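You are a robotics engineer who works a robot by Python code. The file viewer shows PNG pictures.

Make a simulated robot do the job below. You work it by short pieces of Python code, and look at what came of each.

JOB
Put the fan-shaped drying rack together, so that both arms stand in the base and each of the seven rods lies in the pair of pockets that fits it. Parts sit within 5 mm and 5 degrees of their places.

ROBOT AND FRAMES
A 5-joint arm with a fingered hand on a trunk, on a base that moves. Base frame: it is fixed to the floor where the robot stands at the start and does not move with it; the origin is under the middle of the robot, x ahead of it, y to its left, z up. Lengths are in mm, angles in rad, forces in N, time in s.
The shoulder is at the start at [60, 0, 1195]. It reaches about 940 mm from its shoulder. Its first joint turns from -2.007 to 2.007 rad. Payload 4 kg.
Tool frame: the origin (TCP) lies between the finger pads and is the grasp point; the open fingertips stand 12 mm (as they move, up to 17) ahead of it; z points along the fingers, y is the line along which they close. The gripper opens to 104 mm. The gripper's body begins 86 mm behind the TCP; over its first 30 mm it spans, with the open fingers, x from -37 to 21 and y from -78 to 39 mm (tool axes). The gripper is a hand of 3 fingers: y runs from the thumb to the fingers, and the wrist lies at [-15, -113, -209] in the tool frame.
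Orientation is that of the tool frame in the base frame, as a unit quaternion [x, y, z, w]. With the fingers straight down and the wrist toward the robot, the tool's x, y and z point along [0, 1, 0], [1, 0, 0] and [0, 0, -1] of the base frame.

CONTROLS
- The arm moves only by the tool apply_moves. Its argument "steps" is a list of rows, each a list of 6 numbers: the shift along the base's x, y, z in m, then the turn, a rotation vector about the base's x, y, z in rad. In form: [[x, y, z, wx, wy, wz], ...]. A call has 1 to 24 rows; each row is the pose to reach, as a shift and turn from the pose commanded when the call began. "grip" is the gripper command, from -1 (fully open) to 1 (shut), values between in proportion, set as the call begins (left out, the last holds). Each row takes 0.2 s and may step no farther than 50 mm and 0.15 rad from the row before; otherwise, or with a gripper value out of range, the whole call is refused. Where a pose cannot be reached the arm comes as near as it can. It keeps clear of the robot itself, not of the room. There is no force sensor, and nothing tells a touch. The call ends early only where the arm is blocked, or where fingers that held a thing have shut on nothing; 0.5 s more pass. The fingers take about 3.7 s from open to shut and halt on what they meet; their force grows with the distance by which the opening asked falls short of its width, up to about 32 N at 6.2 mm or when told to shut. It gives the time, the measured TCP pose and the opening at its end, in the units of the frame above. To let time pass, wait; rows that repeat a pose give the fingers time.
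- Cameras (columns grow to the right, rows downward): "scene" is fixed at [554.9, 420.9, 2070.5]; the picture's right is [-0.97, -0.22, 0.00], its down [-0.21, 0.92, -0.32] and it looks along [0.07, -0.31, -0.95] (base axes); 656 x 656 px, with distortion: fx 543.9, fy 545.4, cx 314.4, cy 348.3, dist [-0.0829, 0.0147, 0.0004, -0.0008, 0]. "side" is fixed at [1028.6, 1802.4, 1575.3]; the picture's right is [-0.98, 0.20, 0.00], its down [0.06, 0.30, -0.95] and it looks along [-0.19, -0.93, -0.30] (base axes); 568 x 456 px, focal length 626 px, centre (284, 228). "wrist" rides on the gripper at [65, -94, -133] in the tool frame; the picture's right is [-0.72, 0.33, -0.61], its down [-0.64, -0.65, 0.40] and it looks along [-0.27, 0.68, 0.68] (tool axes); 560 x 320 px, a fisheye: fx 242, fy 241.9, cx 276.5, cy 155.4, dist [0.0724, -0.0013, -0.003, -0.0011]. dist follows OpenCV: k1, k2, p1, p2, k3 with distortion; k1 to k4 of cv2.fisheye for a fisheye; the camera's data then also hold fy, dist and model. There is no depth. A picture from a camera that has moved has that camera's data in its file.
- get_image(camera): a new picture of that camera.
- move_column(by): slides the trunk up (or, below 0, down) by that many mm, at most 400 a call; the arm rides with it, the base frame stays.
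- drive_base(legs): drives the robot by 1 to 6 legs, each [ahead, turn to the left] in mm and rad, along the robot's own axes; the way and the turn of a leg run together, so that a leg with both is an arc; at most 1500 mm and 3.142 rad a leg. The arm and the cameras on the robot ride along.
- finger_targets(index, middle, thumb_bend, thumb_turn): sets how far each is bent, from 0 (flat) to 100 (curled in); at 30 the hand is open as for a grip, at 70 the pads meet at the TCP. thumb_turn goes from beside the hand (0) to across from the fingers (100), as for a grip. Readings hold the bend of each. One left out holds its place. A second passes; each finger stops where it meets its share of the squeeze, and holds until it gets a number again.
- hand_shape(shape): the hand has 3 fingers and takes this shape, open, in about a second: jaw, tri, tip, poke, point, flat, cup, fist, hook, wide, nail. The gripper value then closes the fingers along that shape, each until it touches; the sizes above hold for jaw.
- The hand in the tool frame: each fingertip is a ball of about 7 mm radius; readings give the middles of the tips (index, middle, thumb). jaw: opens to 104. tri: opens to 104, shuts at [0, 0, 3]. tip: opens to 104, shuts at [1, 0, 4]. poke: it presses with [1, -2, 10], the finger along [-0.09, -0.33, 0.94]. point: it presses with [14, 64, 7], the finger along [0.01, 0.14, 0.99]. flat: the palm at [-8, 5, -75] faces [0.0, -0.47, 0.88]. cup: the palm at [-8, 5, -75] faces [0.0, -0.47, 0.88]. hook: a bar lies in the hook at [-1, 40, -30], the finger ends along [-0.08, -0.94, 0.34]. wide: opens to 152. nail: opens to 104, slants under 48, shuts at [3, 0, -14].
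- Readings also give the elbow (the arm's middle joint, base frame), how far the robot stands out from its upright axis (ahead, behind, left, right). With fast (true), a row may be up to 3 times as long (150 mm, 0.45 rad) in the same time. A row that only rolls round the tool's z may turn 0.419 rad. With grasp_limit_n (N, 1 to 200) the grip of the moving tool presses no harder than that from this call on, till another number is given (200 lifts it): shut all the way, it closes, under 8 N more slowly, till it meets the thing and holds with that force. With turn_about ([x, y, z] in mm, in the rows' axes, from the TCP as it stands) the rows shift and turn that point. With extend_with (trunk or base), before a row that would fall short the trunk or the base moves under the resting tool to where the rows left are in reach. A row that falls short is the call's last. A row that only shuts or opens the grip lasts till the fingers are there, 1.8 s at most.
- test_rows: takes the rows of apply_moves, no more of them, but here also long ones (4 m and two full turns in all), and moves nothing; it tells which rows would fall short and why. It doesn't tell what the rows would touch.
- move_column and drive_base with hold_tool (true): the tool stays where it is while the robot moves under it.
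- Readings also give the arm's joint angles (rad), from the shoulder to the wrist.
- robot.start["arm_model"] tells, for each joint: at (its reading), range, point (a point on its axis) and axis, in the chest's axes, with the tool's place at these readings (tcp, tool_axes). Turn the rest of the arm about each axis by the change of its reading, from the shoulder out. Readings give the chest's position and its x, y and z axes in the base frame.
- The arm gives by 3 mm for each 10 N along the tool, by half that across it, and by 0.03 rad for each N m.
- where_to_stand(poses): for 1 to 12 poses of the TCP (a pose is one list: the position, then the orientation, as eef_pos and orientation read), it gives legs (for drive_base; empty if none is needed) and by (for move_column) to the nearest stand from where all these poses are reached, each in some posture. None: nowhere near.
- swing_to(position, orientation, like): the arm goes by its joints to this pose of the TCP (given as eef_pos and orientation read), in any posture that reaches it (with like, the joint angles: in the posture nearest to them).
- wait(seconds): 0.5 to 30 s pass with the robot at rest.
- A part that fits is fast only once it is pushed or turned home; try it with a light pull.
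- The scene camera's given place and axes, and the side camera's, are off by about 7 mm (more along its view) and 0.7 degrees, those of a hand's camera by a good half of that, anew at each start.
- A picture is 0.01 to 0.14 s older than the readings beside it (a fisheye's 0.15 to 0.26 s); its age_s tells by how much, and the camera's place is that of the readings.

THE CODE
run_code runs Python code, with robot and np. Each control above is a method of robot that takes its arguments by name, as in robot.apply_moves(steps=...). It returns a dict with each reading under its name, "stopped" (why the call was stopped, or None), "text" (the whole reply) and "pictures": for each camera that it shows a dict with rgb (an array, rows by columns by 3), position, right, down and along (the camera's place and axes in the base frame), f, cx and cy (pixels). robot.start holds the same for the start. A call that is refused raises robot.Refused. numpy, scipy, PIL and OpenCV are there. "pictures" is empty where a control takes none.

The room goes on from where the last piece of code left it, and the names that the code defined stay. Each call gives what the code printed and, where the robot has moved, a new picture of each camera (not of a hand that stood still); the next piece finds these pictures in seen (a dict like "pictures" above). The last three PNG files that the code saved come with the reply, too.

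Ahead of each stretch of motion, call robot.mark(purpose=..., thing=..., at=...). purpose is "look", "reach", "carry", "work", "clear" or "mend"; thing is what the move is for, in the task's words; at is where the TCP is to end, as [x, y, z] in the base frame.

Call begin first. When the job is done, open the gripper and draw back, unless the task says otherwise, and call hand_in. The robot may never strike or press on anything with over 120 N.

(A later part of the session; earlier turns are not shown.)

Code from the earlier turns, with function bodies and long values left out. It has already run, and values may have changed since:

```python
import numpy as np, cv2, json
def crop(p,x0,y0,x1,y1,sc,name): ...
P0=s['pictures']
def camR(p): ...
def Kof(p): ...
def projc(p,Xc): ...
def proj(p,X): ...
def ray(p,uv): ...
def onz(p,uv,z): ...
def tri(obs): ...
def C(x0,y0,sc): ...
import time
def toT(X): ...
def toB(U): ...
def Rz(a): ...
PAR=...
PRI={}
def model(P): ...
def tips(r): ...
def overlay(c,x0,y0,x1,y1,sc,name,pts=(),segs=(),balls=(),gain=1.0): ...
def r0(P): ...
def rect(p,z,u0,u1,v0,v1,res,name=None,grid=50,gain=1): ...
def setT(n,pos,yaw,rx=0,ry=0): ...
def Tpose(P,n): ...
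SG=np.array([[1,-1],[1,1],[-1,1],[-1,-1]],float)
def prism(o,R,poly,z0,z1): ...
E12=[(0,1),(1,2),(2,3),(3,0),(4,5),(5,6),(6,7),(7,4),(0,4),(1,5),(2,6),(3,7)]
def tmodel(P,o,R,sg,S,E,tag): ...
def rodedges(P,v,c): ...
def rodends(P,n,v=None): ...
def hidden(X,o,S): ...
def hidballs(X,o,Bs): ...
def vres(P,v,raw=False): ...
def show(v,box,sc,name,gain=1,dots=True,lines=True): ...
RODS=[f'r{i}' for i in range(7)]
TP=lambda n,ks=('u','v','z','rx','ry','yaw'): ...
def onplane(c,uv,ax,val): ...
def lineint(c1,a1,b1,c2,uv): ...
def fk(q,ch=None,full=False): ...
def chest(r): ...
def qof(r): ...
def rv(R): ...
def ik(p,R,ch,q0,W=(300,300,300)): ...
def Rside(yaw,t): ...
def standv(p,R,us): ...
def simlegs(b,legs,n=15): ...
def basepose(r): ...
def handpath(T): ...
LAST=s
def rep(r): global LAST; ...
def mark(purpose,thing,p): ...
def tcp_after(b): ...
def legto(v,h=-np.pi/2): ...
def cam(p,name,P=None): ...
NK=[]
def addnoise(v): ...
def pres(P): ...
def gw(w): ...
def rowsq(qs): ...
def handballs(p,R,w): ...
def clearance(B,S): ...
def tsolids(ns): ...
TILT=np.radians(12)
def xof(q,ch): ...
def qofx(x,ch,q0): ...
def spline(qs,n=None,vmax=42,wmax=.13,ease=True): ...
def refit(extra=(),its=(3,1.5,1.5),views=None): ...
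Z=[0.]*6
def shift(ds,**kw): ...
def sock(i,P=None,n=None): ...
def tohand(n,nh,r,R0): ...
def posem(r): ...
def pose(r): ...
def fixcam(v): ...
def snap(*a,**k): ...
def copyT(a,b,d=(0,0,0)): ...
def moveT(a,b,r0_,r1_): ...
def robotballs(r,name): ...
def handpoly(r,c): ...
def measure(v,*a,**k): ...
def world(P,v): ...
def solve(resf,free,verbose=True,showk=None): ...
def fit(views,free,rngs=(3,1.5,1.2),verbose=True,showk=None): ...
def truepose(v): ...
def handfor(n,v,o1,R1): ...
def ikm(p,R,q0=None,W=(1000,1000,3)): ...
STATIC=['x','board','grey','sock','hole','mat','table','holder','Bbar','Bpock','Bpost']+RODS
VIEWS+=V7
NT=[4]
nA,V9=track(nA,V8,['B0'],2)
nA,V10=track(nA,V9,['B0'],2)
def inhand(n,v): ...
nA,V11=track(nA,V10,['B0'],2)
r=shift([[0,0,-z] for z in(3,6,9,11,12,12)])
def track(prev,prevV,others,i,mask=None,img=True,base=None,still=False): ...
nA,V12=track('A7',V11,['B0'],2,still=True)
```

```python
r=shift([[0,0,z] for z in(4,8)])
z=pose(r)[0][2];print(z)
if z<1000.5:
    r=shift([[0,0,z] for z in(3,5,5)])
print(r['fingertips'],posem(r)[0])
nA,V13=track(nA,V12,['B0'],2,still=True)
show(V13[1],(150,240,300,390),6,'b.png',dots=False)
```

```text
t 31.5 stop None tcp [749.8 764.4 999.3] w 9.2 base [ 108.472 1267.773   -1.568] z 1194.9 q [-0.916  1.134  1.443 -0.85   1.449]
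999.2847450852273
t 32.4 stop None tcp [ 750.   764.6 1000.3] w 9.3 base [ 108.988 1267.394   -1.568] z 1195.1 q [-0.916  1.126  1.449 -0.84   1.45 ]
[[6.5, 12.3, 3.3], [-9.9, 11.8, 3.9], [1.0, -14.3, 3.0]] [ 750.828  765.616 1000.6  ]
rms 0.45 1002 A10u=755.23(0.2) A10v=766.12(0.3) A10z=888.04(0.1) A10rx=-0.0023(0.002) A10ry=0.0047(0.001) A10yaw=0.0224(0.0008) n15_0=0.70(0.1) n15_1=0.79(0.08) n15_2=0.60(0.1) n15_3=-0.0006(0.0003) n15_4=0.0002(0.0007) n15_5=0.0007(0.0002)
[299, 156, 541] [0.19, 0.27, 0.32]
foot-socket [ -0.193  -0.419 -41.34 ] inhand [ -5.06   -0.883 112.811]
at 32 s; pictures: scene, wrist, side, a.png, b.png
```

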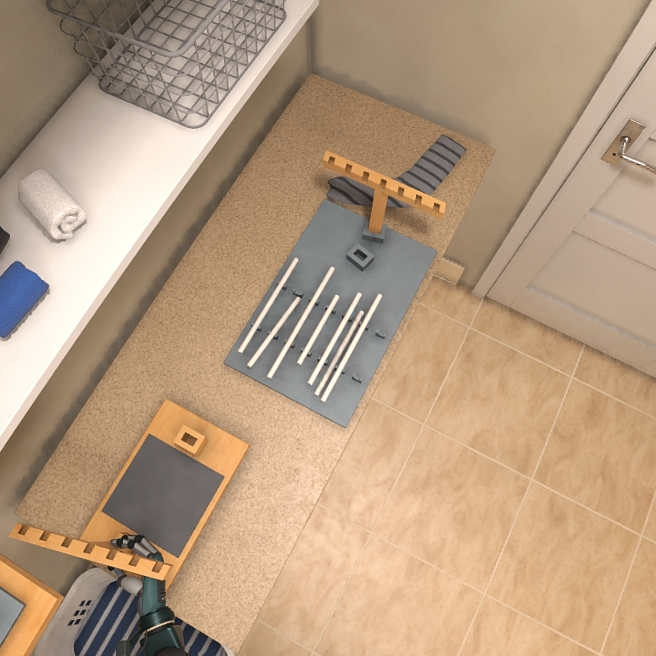

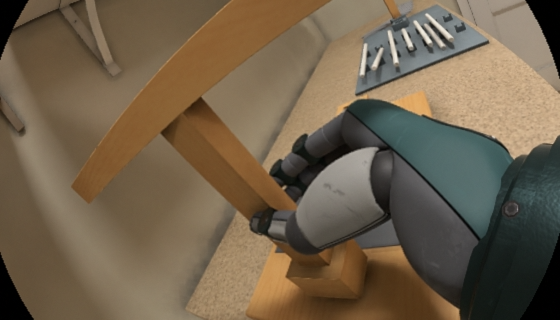

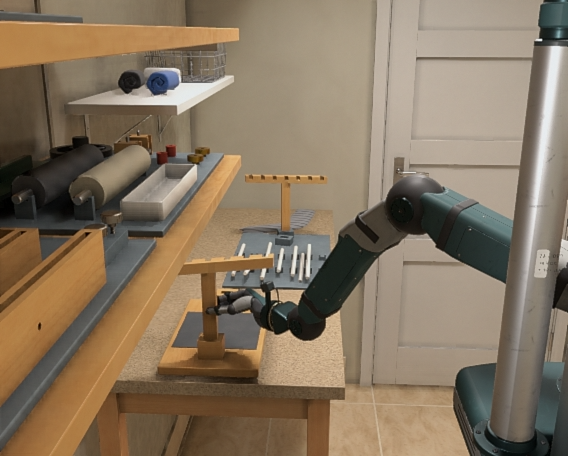

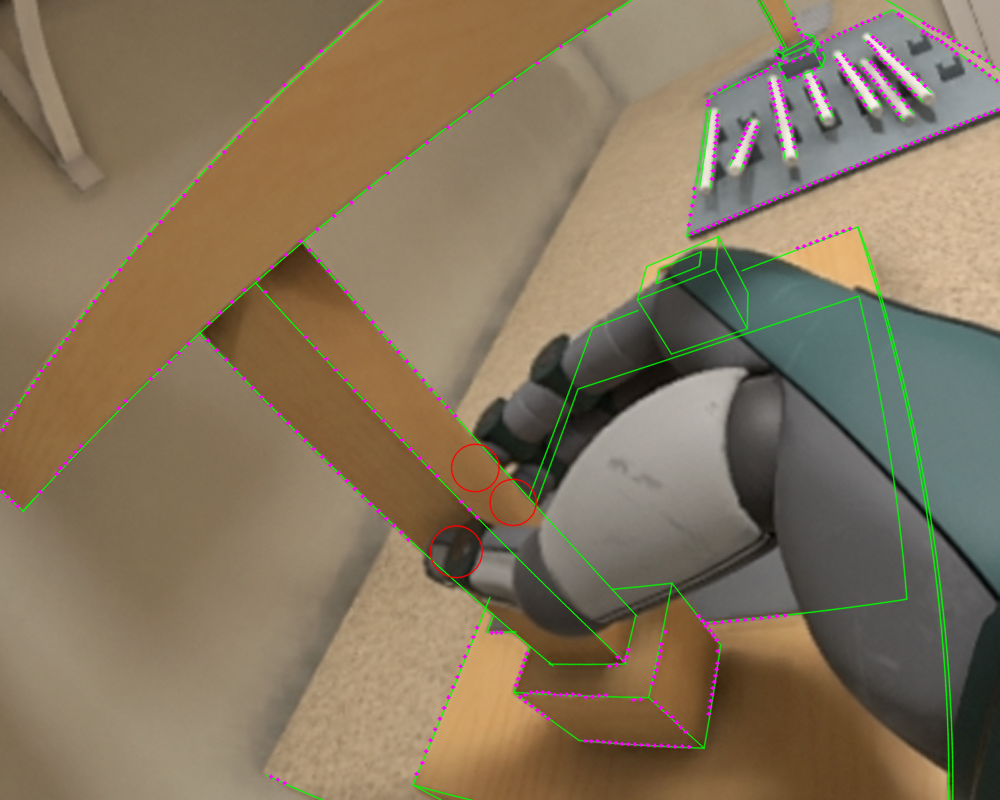

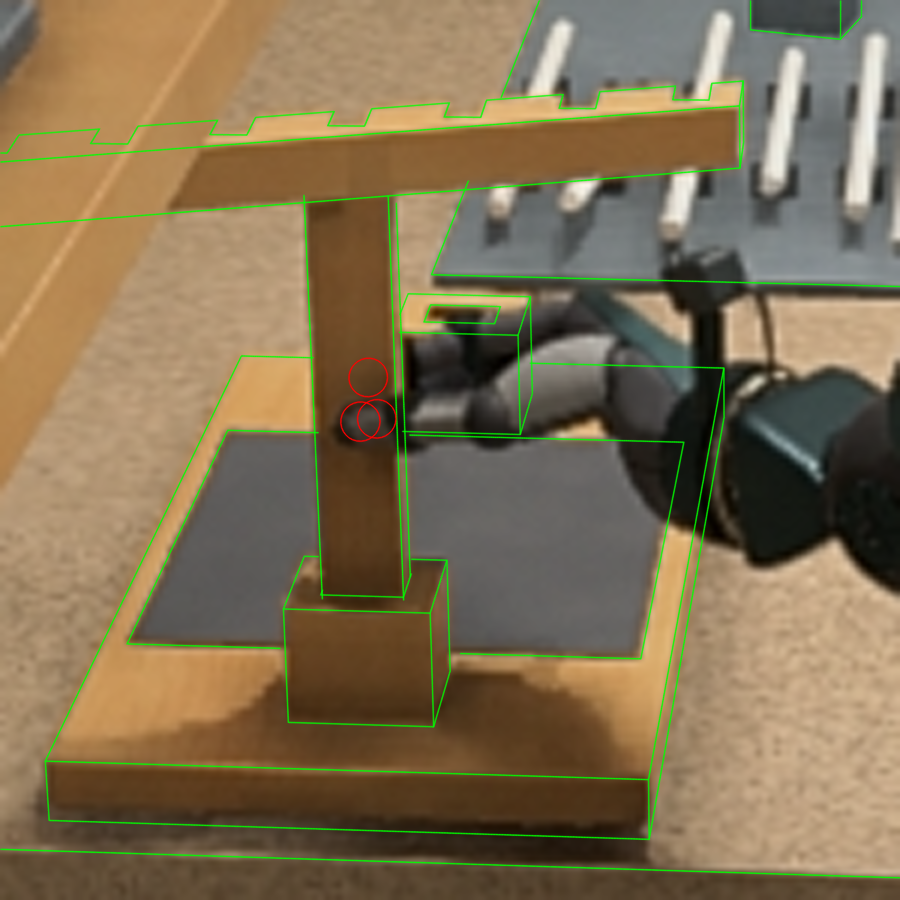

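```python
r=shift([[0,0,-2],[0,0,-3.5]])
mark('clear','first arm',[585,1040,995])
r=rep(robot.apply_moves(steps=[Z],grip=gw(48)))
RgB=Rside(.244,TILT);pgB=np.array([639.3,-138.0,985])-3.5*RgB[:,2]
vB=standv(pgB,RgB,110);chB=(np.array([110,vB,1195.]),Rz(-np.pi/2));print(vB)
qgB,e=ik(pgB,RgB,chB,[-1.1,1,2.2,-1.4,1.44],(1000,1000,3));print(qgB,e)
qpB,e=ik(pgB-60*RgB[:,2]+[0,22,-5],RgB,chB,qgB,(1000,1000,3));print(qpB,e)
p,R=pose(LAST);q1,e=ikm(p+[-45,2,0],R)
Q=spline([q1,qpB]);SA=tsolids(['A9'])
cl=[clearance(handballs(*fk(q,chest(LAST)),48),SA).round() for q in Q];print(len(Q),np.array(cl).T)
for v in (1000,800,600,vB+100,vB+50,vB,vB-15):
    B=handballs(*fk(qpB,(np.array([110,v,1195.]),Rz(-np.pi/2))),48);print(v,clearance(B,tsolids(['A9','B0'])).round(),min(b[0][2]-b[1] for b in B))
print(clearance(handballs(*fk(qgB,chB),36),tsolids(['B0'])))
print(robot.test_rows(steps=rowsq(Q))['text'])
V=[prism(sock(i),np.eye(3),SG*[15.2,9.25],-45,0) for i in(1,2)]
overlay(cam(P0['scene'],'scene'),170,420,210,460,24,'a.png',segs=[(V[0][a],V[0][b]) for a,b in E12[:8]],gain=1.3);
```

```text
t 33.1 stop None tcp [749.5 764.9 998.8] w 9.3 base [ 108.717 1267.632   -1.568] z 1195.2 q [-0.916  1.131  1.447 -0.845  1.45 ]
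t 34.4 stop None tcp [749.3 765.  997.1] w 48.4 base [ 108.743 1267.535   -1.568] z 1195.1 q [-0.916  1.133  1.447 -0.845  1.449]
111.0418518425329
[-1.158  0.924  2.236 -1.422  1.443] [-0. -0. -0.  0. -0.  0.]
[-1.127  0.896  2.408 -1.566  1.443] [ 0.     0.001  0.    -0.     0.    -0.031]
11 [[ 14.  35.  65.  92. 117. 144. 172. 200. 230. 251. 258.]
 [ 43.  43.  52.  63.  86. 116. 148. 181. 213. 235. 245.]]
1000 [146.  81. 823. 820.] 965.3406686103627
800 [228. 143. 625. 621.] 965.3406686103627
600 [395. 272. 429. 422.] 965.3406686103627
211.0418518425329 [755. 602.  68.  51.] 965.3406686103627
161.0418518425329 [801. 646.  32.  29.] 965.3406686103627
111.0418518425329 [848. 691.  31.  34.] 965.3406686103627
96.0418518425329 [862. 705.  37.  35.] 965.3406686103627
[ 7.884 19.488]
every row is in reach
fingertips at the last pose, as now bent (base frame): [[830.0, 811.0, 999.0], [826.0, 811.0, 982.0], [831.0, 874.0, 993.0]]
at 34 s; pictures: scene, wrist, side, a.png
```

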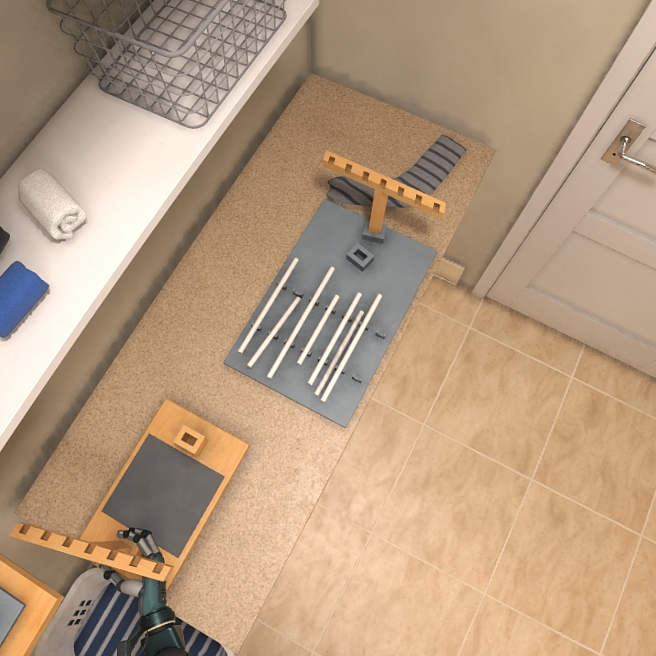

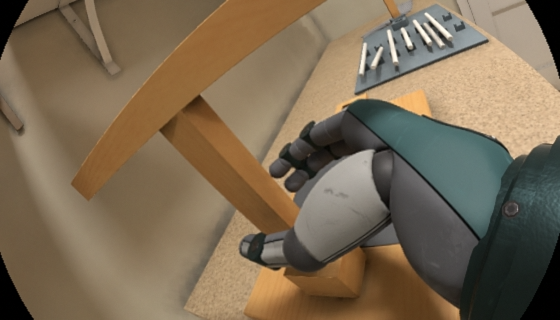

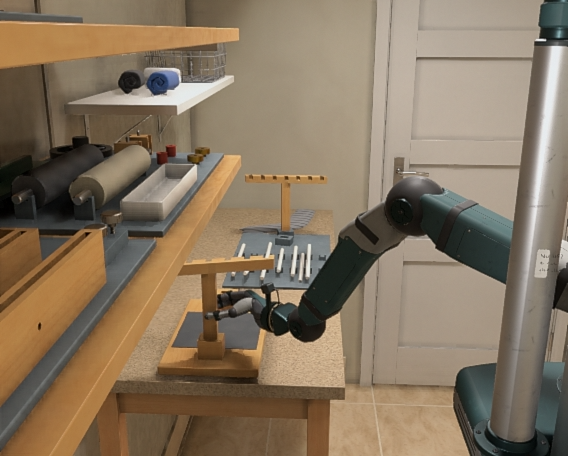

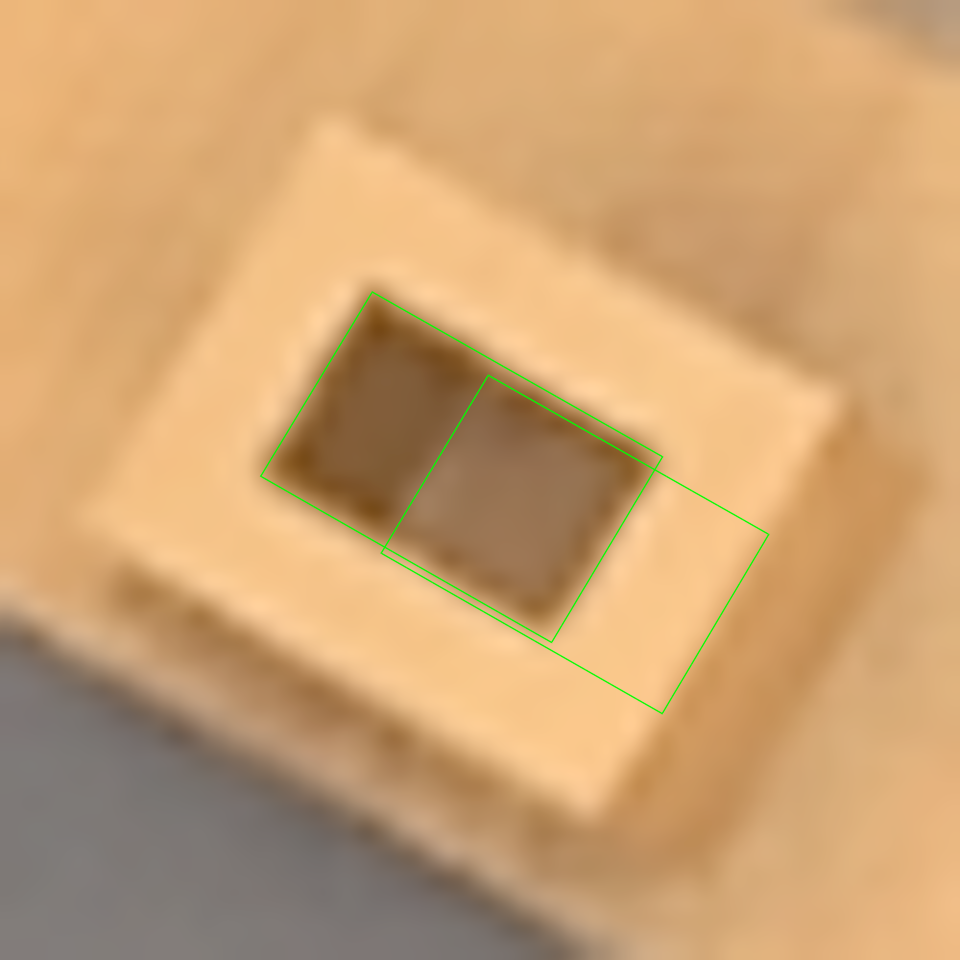

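```python
r=rep(robot.apply_moves(steps=rowsq(Q)))
assert r['stopped'] is None and abs(qof(r)-qpB).max()<.02
mark('reach','second arm',pgB)
lg=legto(vB);print(lg)
r=rep(robot.drive_base(legs=[lg]))
print(ikm(pgB,RgB))
V14=snap(T=['A9','B0'],empty='A');show(V14[2],(80,0,480,320),2.5,'a.png')
```

```text
t 37.0 stop None tcp [ 578.  1022.5  995.1] w 48.8 base [ 108.717 1267.632   -1.568] z 1195.1 q [-1.119  0.89   2.407 -1.56   1.442]
[1156.5910533999947, -0.0026076971409925154]
t 42.8 stop None tcp [ 570.8 -135.1  994.7] w 48.8 base [104.452 116.711  -1.584] z 1194.6 q [-1.121  0.89   2.405 -1.56   1.443]
(array([-1.166,  0.925,  2.213, -1.401,  1.443]), array([ 0.   ,  0.   ,  0.   , -0.   ,  0.   , -0.005]))
at 43 s; pictures: scene, wrist, side, a.png
```

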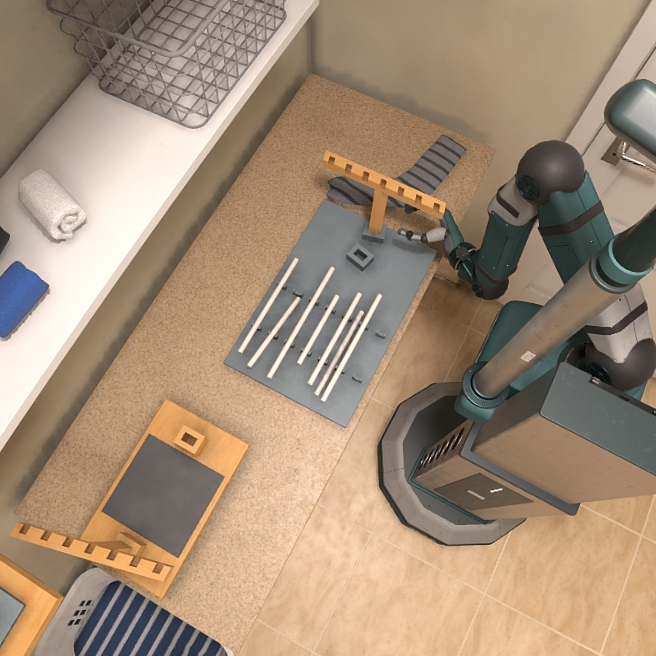

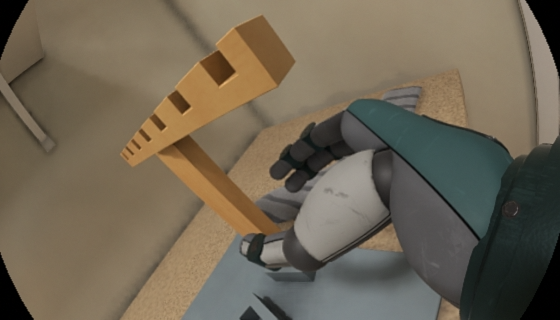

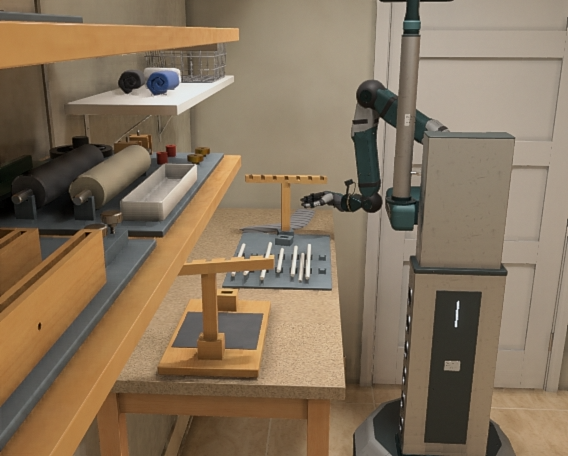

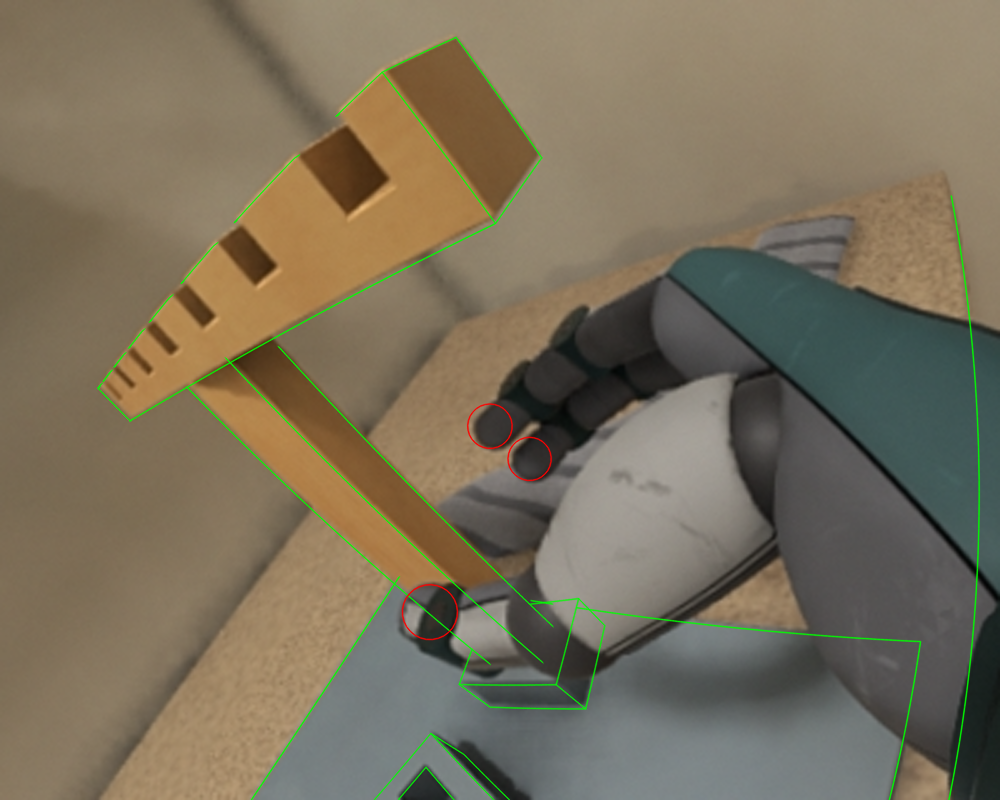

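```python
import re,ast
def cmdtips(n=8):
    out=[]
    for k in range(n):
        d=(k+.5)/n-.5;t=robot.test_rows(steps=[[d/1000]*3+[0,0,0]])['text']
        out.append(np.array(ast.literal_eval(t.split('(base frame): ')[1].split('\n')[0]))-d)
    return toT(np.mean(out,0))
t0=time.time();ct=cmdtips();print(time.time()-t0,ct-tips(LAST),(ct-tips(LAST)).mean(0));print(LAST['fingertips']);p,R=pose(LAST);print((ct-p)@R)
nk=addnoise(V14[2]);
for k in nk: PRI[k]=(0,.5 if int(k[-1])<3 else .001)
fit([V14[2]],nk,(2,1.5));VIEWS.append(V14[2])
# pocket depth from the close view
c=cam(V14[2]['p'],'wrist');o,R=Tpose(PAR,'B0');w=C(80,0,2.5)
n=R@[.25,1,0];x0=o+R@[0,PAR['cL'],0]
for uv in[(299,156),(347,125),(389,177),(346,214),(217,241),(240,226),(277,263),(255,286)]:
    d=ray(c,w(*uv))[0];X=c['position']+d*((x0-c['position'])@n)/(d@n);print(R.T@(X-o)-[0,0,PAR['H']])
```

```text
0.925025224685669 [[-2.224 -0.964 -0.354]
 [-2.118 -0.498  0.124]
 [-1.161 -1.154  0.147]] [-1.834 -0.872 -0.028]
[[6.6, 31.1, 4.6], [-10.9, 31.5, 4.5], [-0.2, -32.3, 2.8]]
[[  5.765  31.617   2.356]
 [-11.226  31.58    2.347]
 [ -0.338 -31.391   1.438]]
rms 0.58 372 n16_0=-0.81(0.07) n16_1=1.34(0.06) n16_2=-0.58(0.03) n16_3=0.0003(0.0005) n16_4=0.0007(0.0003) n16_5=-0.0017(0.0005)
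[366] [0.35]
[-113.259   41.373   -0.669]
[-126.03    44.565   -2.329]
[-126.214   44.611  -11.749]
[-113.231   41.366  -12.422]
[-73.672  31.476  -0.329]
[-85.161  34.348  -1.727]
[-86.726  34.74  -11.896]
[-73.245  31.369 -12.793]
at 43 s; pictures: scene, wrist, side
```

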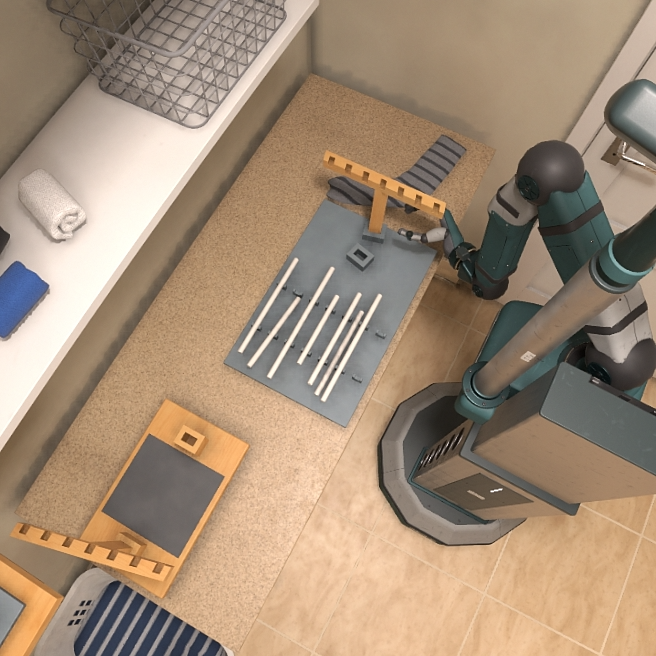

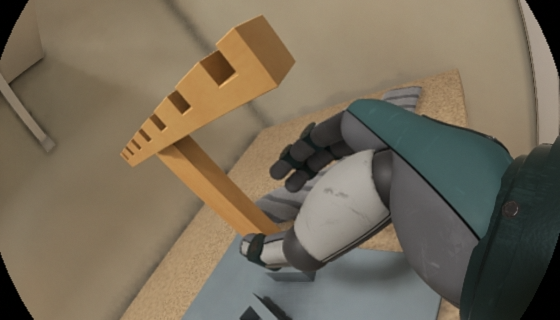

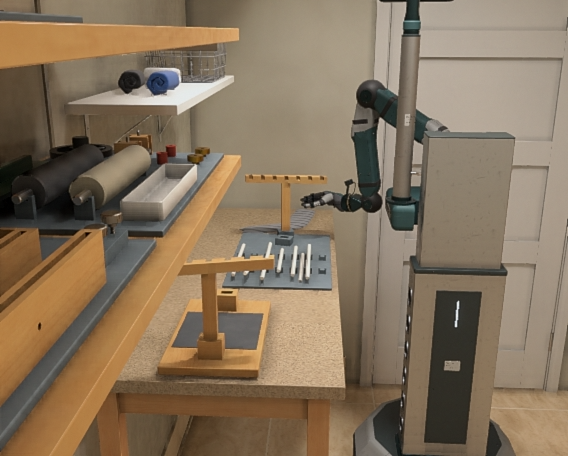

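```python
tB=pgB+[1.5,-.6,1.]
qg,e=ikm(tB,RgB);qm,_=ikm(tB-28*RgB[:,2]+[0,1,-1],RgB)
Q=spline([qm,qg],vmax=22);print([clearance(handballs(*fk(q,chest(LAST)),42),tsolids(['B0'])).round() for q in Q])
rows=rowsq(Q);r=rep(robot.apply_moves(steps=rows+rows[-1:],grip=gw(42)));print(qg,tB)
V15=snap(T=['A9','B0'],empty='A');nk=addnoise(V15[2])
for k in nk: PRI[k]=(0,.5 if int(k[-1])<3 else .001)
fit([V15[2]],nk,(2.5,1.5));print(inhand('B0',V15[2]));show(V15[2],(80,0,480,320),2.5,'a.png')
ct=cmdtips();print((ct-tips(LAST)).mean(0),LAST['fingertips'])
```

```text
[array([33., 34.]), array([21., 29.]), array([10., 18.]), array([ 9., 18.]), array([10., 19.])]
t 44.7 stop None tcp [ 635.2 -140.8  984.6] w 41.6 base [103.397 116.014  -1.583] z 1193.5 q [-1.164  0.927  2.21  -1.4    1.442]
[-1.166  0.922  2.21  -1.395  1.443] [ 637.478 -139.427  986.728]
rms 0.54 289 n17_0=1.08(0.08) n17_1=1.17(0.04) n17_2=1.63(0.03) n17_3=-0.0008(0.0004) n17_4=-0.0026(0.0005) n17_5=0.0005(0.0007)
[283] [0.31]
[ -3.344  -0.846 116.398]
[0.838 0.263 2.31 ] [[5.5, 26.9, 4.2], [-11.1, 28.0, 3.9], [-0.2, -29.7, 2.7]]
at 45 s; pictures: scene, wrist, side, a.png
```

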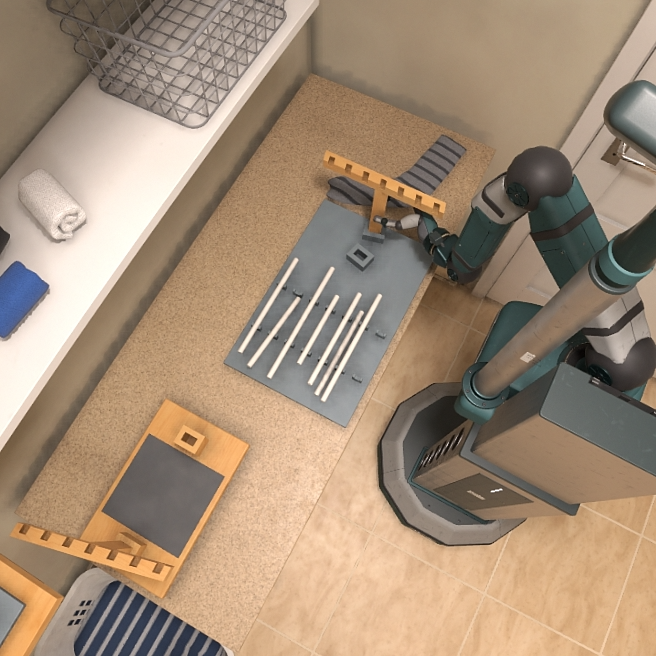

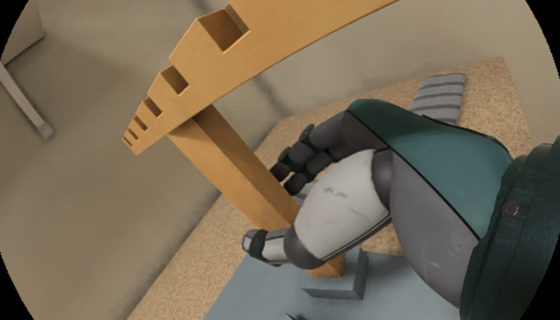

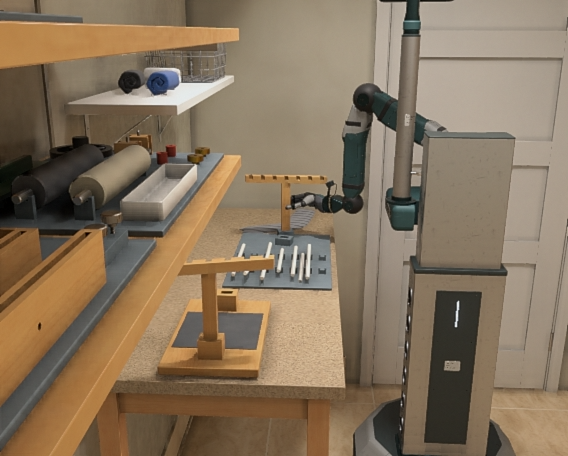

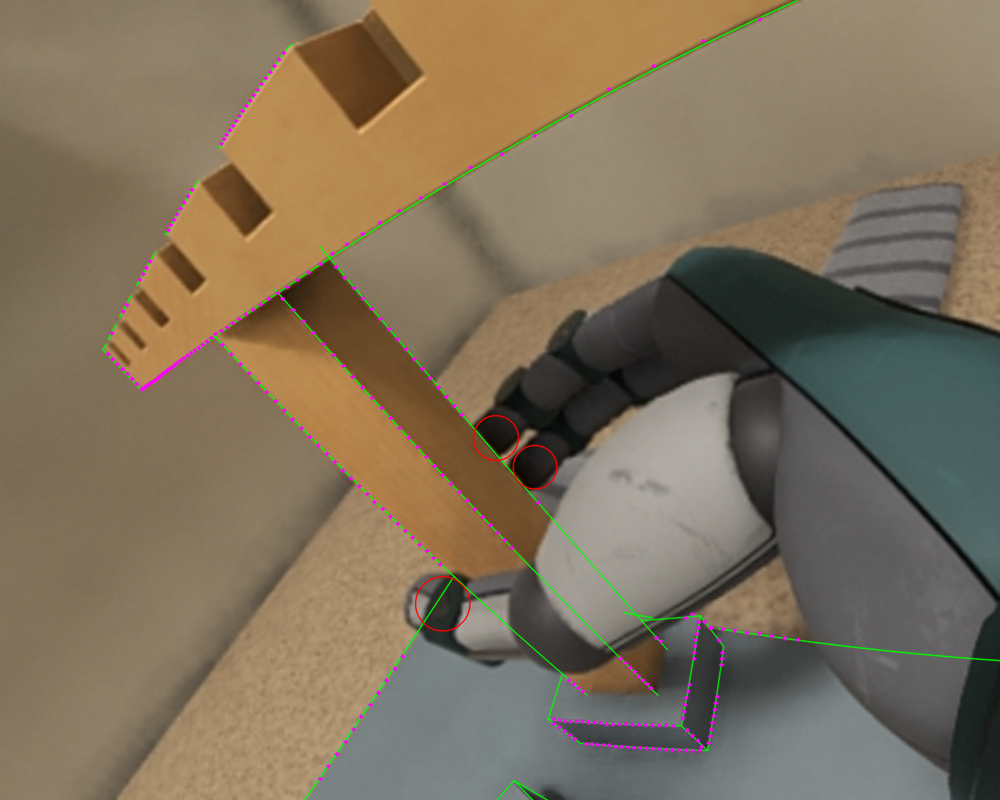

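```python
VIEWS.append(V15[2])
r=rep(robot.apply_moves(steps=[Z],grip=1));rg=r
assert 5<r['width']<16
mark('carry','second arm',sock(1)+[-4,0,73])
r=shift([[0,0,z] for z in(3,9,17,27,42,60,74,80,80)])
V16=snap(T=['B1','A9'],empty='AB');moveT('B0','B1',rg,V16[2]['r']);nk=addnoise(V16[2])
for v in V16[:2]:v['skip']=[t for t in STATIC if t[0]!='B']+['Abar','Apost','Apock']
fit([V16[2]],TP('B1'),(6,3,2),verbose=False);fit(V16,TP('B1')+nk,(2,1.5,1.2));show(V16[2],(80,0,480,320),2.5,'a.png')
pt,Rt=handfor('B1',V16[2],sock(1)+[0,0,9],Rz(PAR['byaw']));vs=standv(pt,Rt,108);print(pt,vs,legto(vs),simlegs(basepose(LAST),[legto(vs)])[-1])
```

```text
t 46.9 stop None tcp [ 635.9 -141.   984.9] w 11.5 base [103.467 116.137  -1.583] z 1193.5 q [-1.164  0.927  2.208 -1.4    1.442]
t 49.0 stop None tcp [ 636.9 -141.5 1064.4] w 10.1 base [103.519 115.943  -1.583] z 1193.5 q [-1.164  0.667  2.309 -1.237  1.442]
rms 0.44 567 B1u=644.06(0.1) B1v=-140.42(0.1) B1z=949.84(0.2) B1rx=-0.0126(0.0007) B1ry=-0.0275(0.0006) B1yaw=0.2685(0.0008) n18_0=0.2240(0.1) n18_1=-0.1245(0.1) n18_2=0.75(0.2) n18_3=-0.0011(0.0005) n18_4=-0.0017(0.0005) n18_5=-0.0006(0.0008)
[211, 53, 297] [0.18, 0.45, 0.27]
[ 751.514  514.918 1053.816] 1054.4302950366655 [-938.5106452163253, 0.012310930098639705] [ 109.296 1054.43    -1.571]
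at 49 s; pictures: scene, wrist, side, a.png
```

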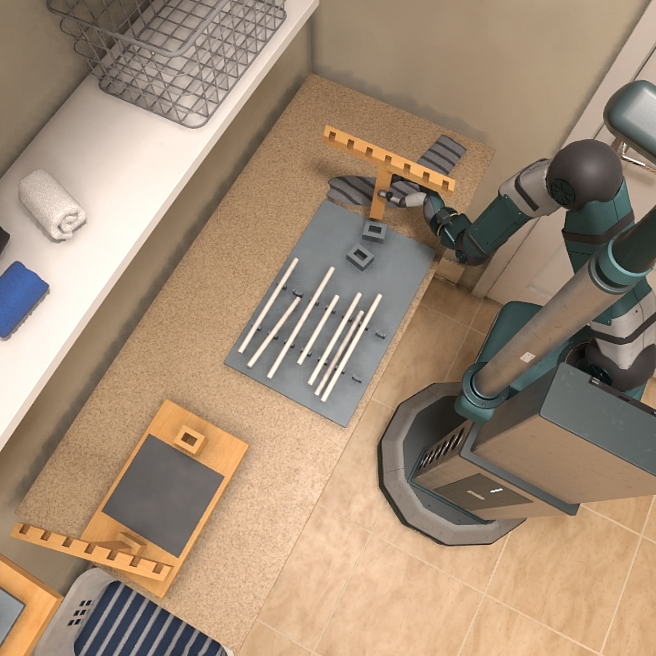

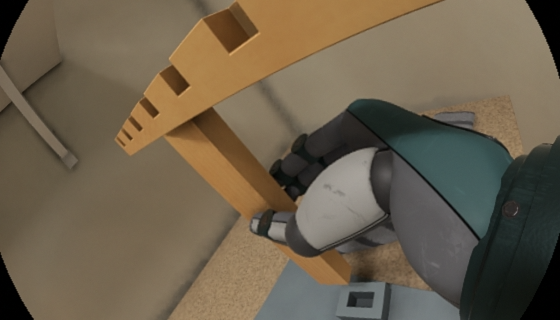

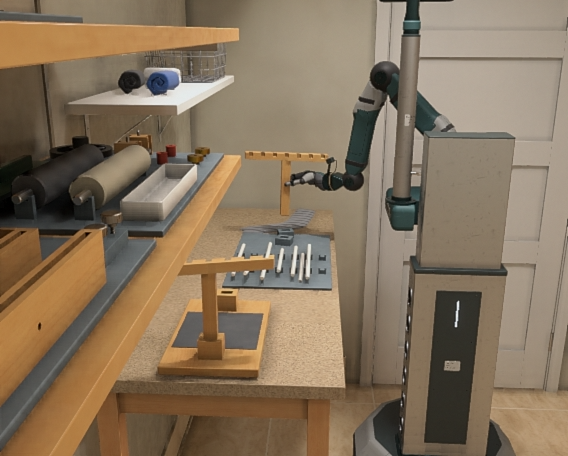

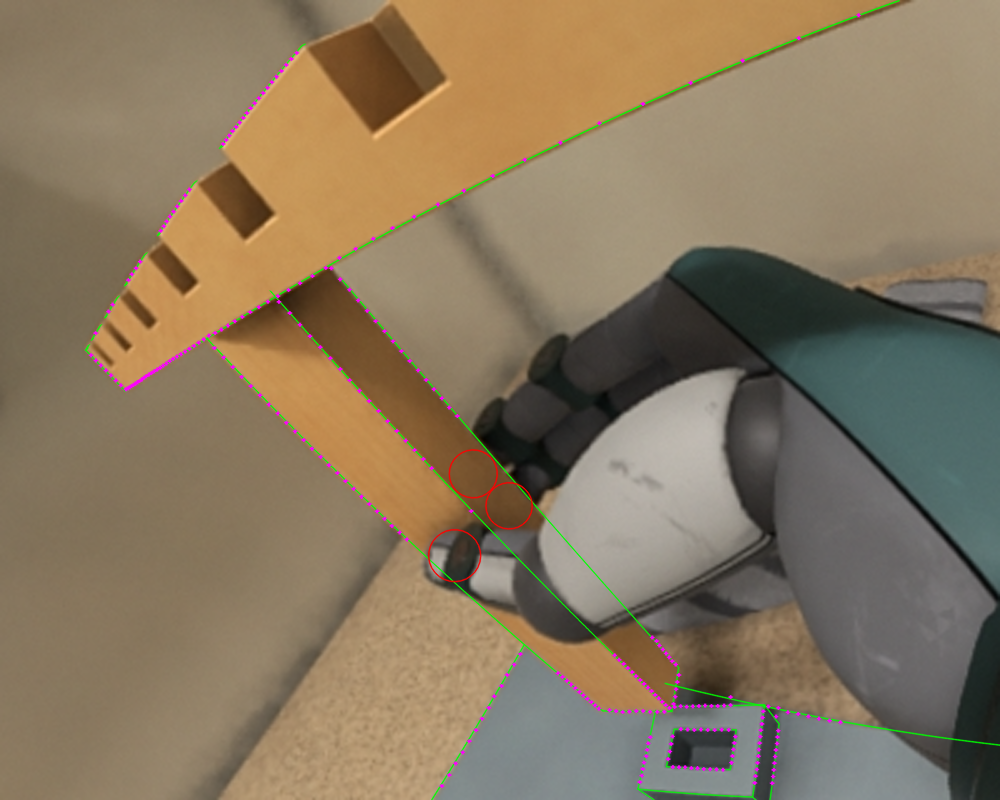

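```python
chS=(np.array([109,vs,1194.8]),Rz(-np.pi/2))
qc,e=ik(pt+[0,-6,11],Rt,chS,[-.9,1,1.5,-.8,1.44],(1000,1000,3));print(qc,e)
Q=spline([qc],vmax=38)
for q in Q[[0,len(Q)//2,-1]]:
    p,R=fk(q,chest(LAST));print(p.round(),min(b[0][1]-b[1] for b in handballs(p,R,18)))
print(clearance(handballs(*fk(qc,chS),18),tsolids(['A9'])))
r=rep(robot.apply_moves(steps=rowsq(Q)))
assert r['stopped'] is None and abs(qof(r)-qc).max()<.03
r=rep(robot.drive_base(legs=[legto(vs+4)]))
nB,V17=track('B1',V16,['A9'],1)
```

```text
[-0.878  1.019  1.398 -0.649  1.442] [ 0.     0.     0.    -0.     0.    -0.006]
[ 642. -158. 1064.] -222.61622363989613
[ 702. -331. 1064.] -382.51667551937453
[ 739. -437. 1063.] -486.98889978273314
[172.596  45.324]
t 51.5 stop None tcp [ 739.5 -437.6 1063.7] w 9.6 base [103.519 115.943  -1.583] z 1193.5 q [-0.878  1.018  1.396 -0.644  1.443]
t 56.5 stop None tcp [ 751.3  517.9 1063.9] w 10.1 base [ 111.593 1066.42    -1.574] z 1194.7 q [-0.876  1.018  1.398 -0.646  1.442]
rms 0.54 1055 B11u=751.00(0.1) B11v=523.02(0.2) B11z=947.82(0.1) B11rx=0.0223(0.0007) B11ry=0.0405(0.0006) B11yaw=-0.0145(0.0008) n19_0=0.34(0.1) n19_1=1.38(0.08) n19_2=1.75(0.1) n19_3=-0.0010(0.0003) n19_4=-0.0030(0.0006) n19_5=-0.0003(0.0002)
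[217, 161, 671] [0.23, 0.2, 0.36]
foot-socket [-4.869  6.569 18.441] inhand [ -4.112  -1.124 117.822]
at 56 s; pictures: scene, wrist, side, a.png
```

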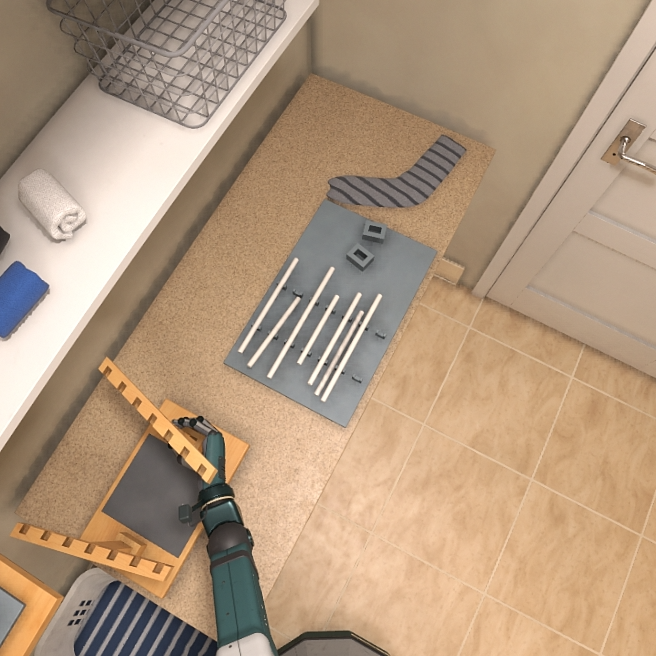

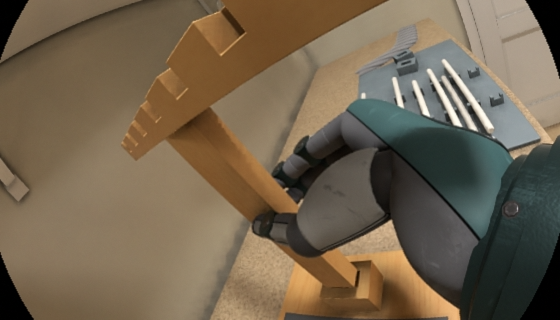

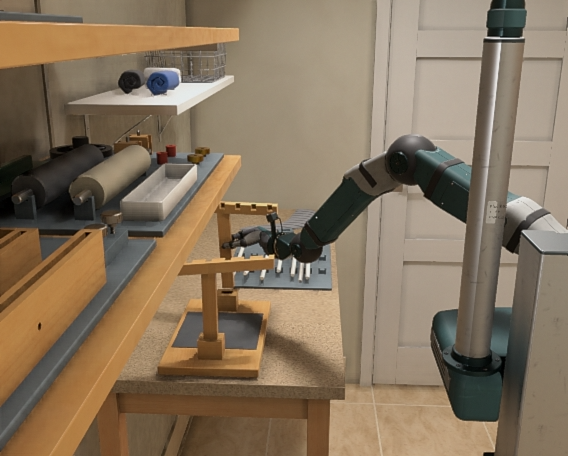

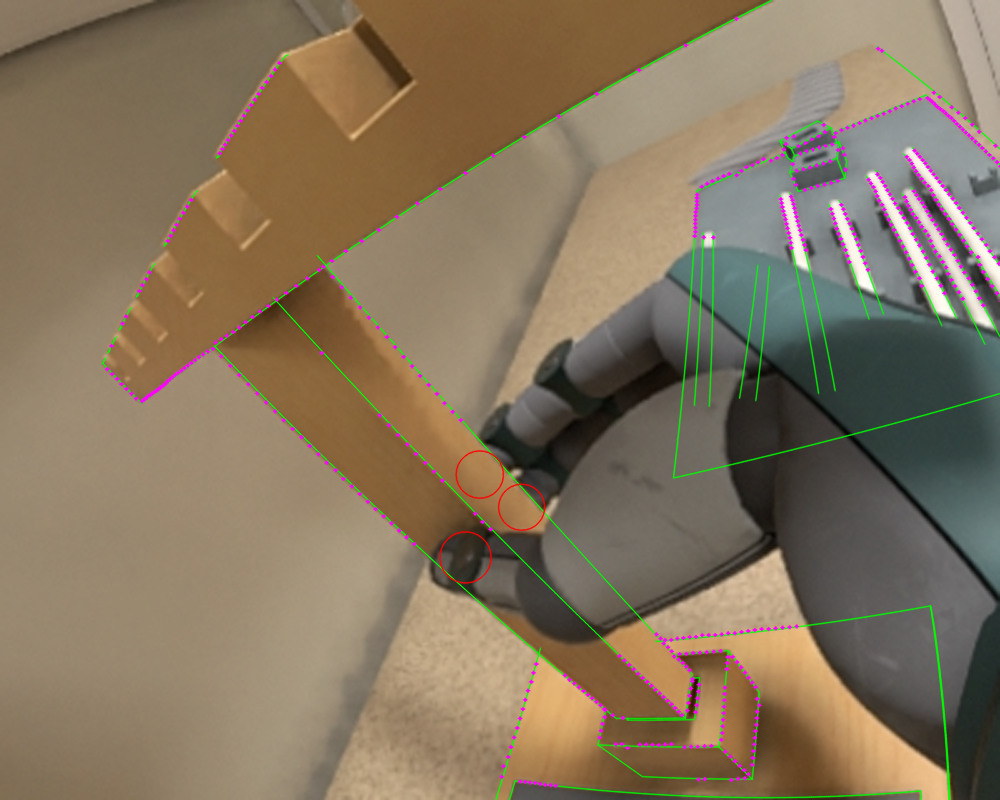

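```python
show(V17[1],(180,180,330,330),6,'a.png');show(V17[0],(80,340,260,520),6,'b.png');show(V17[2],(260,210,410,320),7,'c.png',gain=1.2)
pt,Rt=handfor(nB,V17[2],sock(1)+[0,0,6],Rz(PAR['byaw']));print(pt,ikm(pt,Rt))
print((cmdtips()-tips(LAST)).mean(0))
```

```text
[ 751.761  515.314 1053.199] (array([-0.874,  1.067,  1.375, -0.721,  1.452]), array([ 0.  ,  0.  ,  0.  , -0.  ,  0.  , -0.02]))
[0.2   2.774 1.877]
at 56 s; pictures: scene, wrist, side, a.png, b.png, c.png
```

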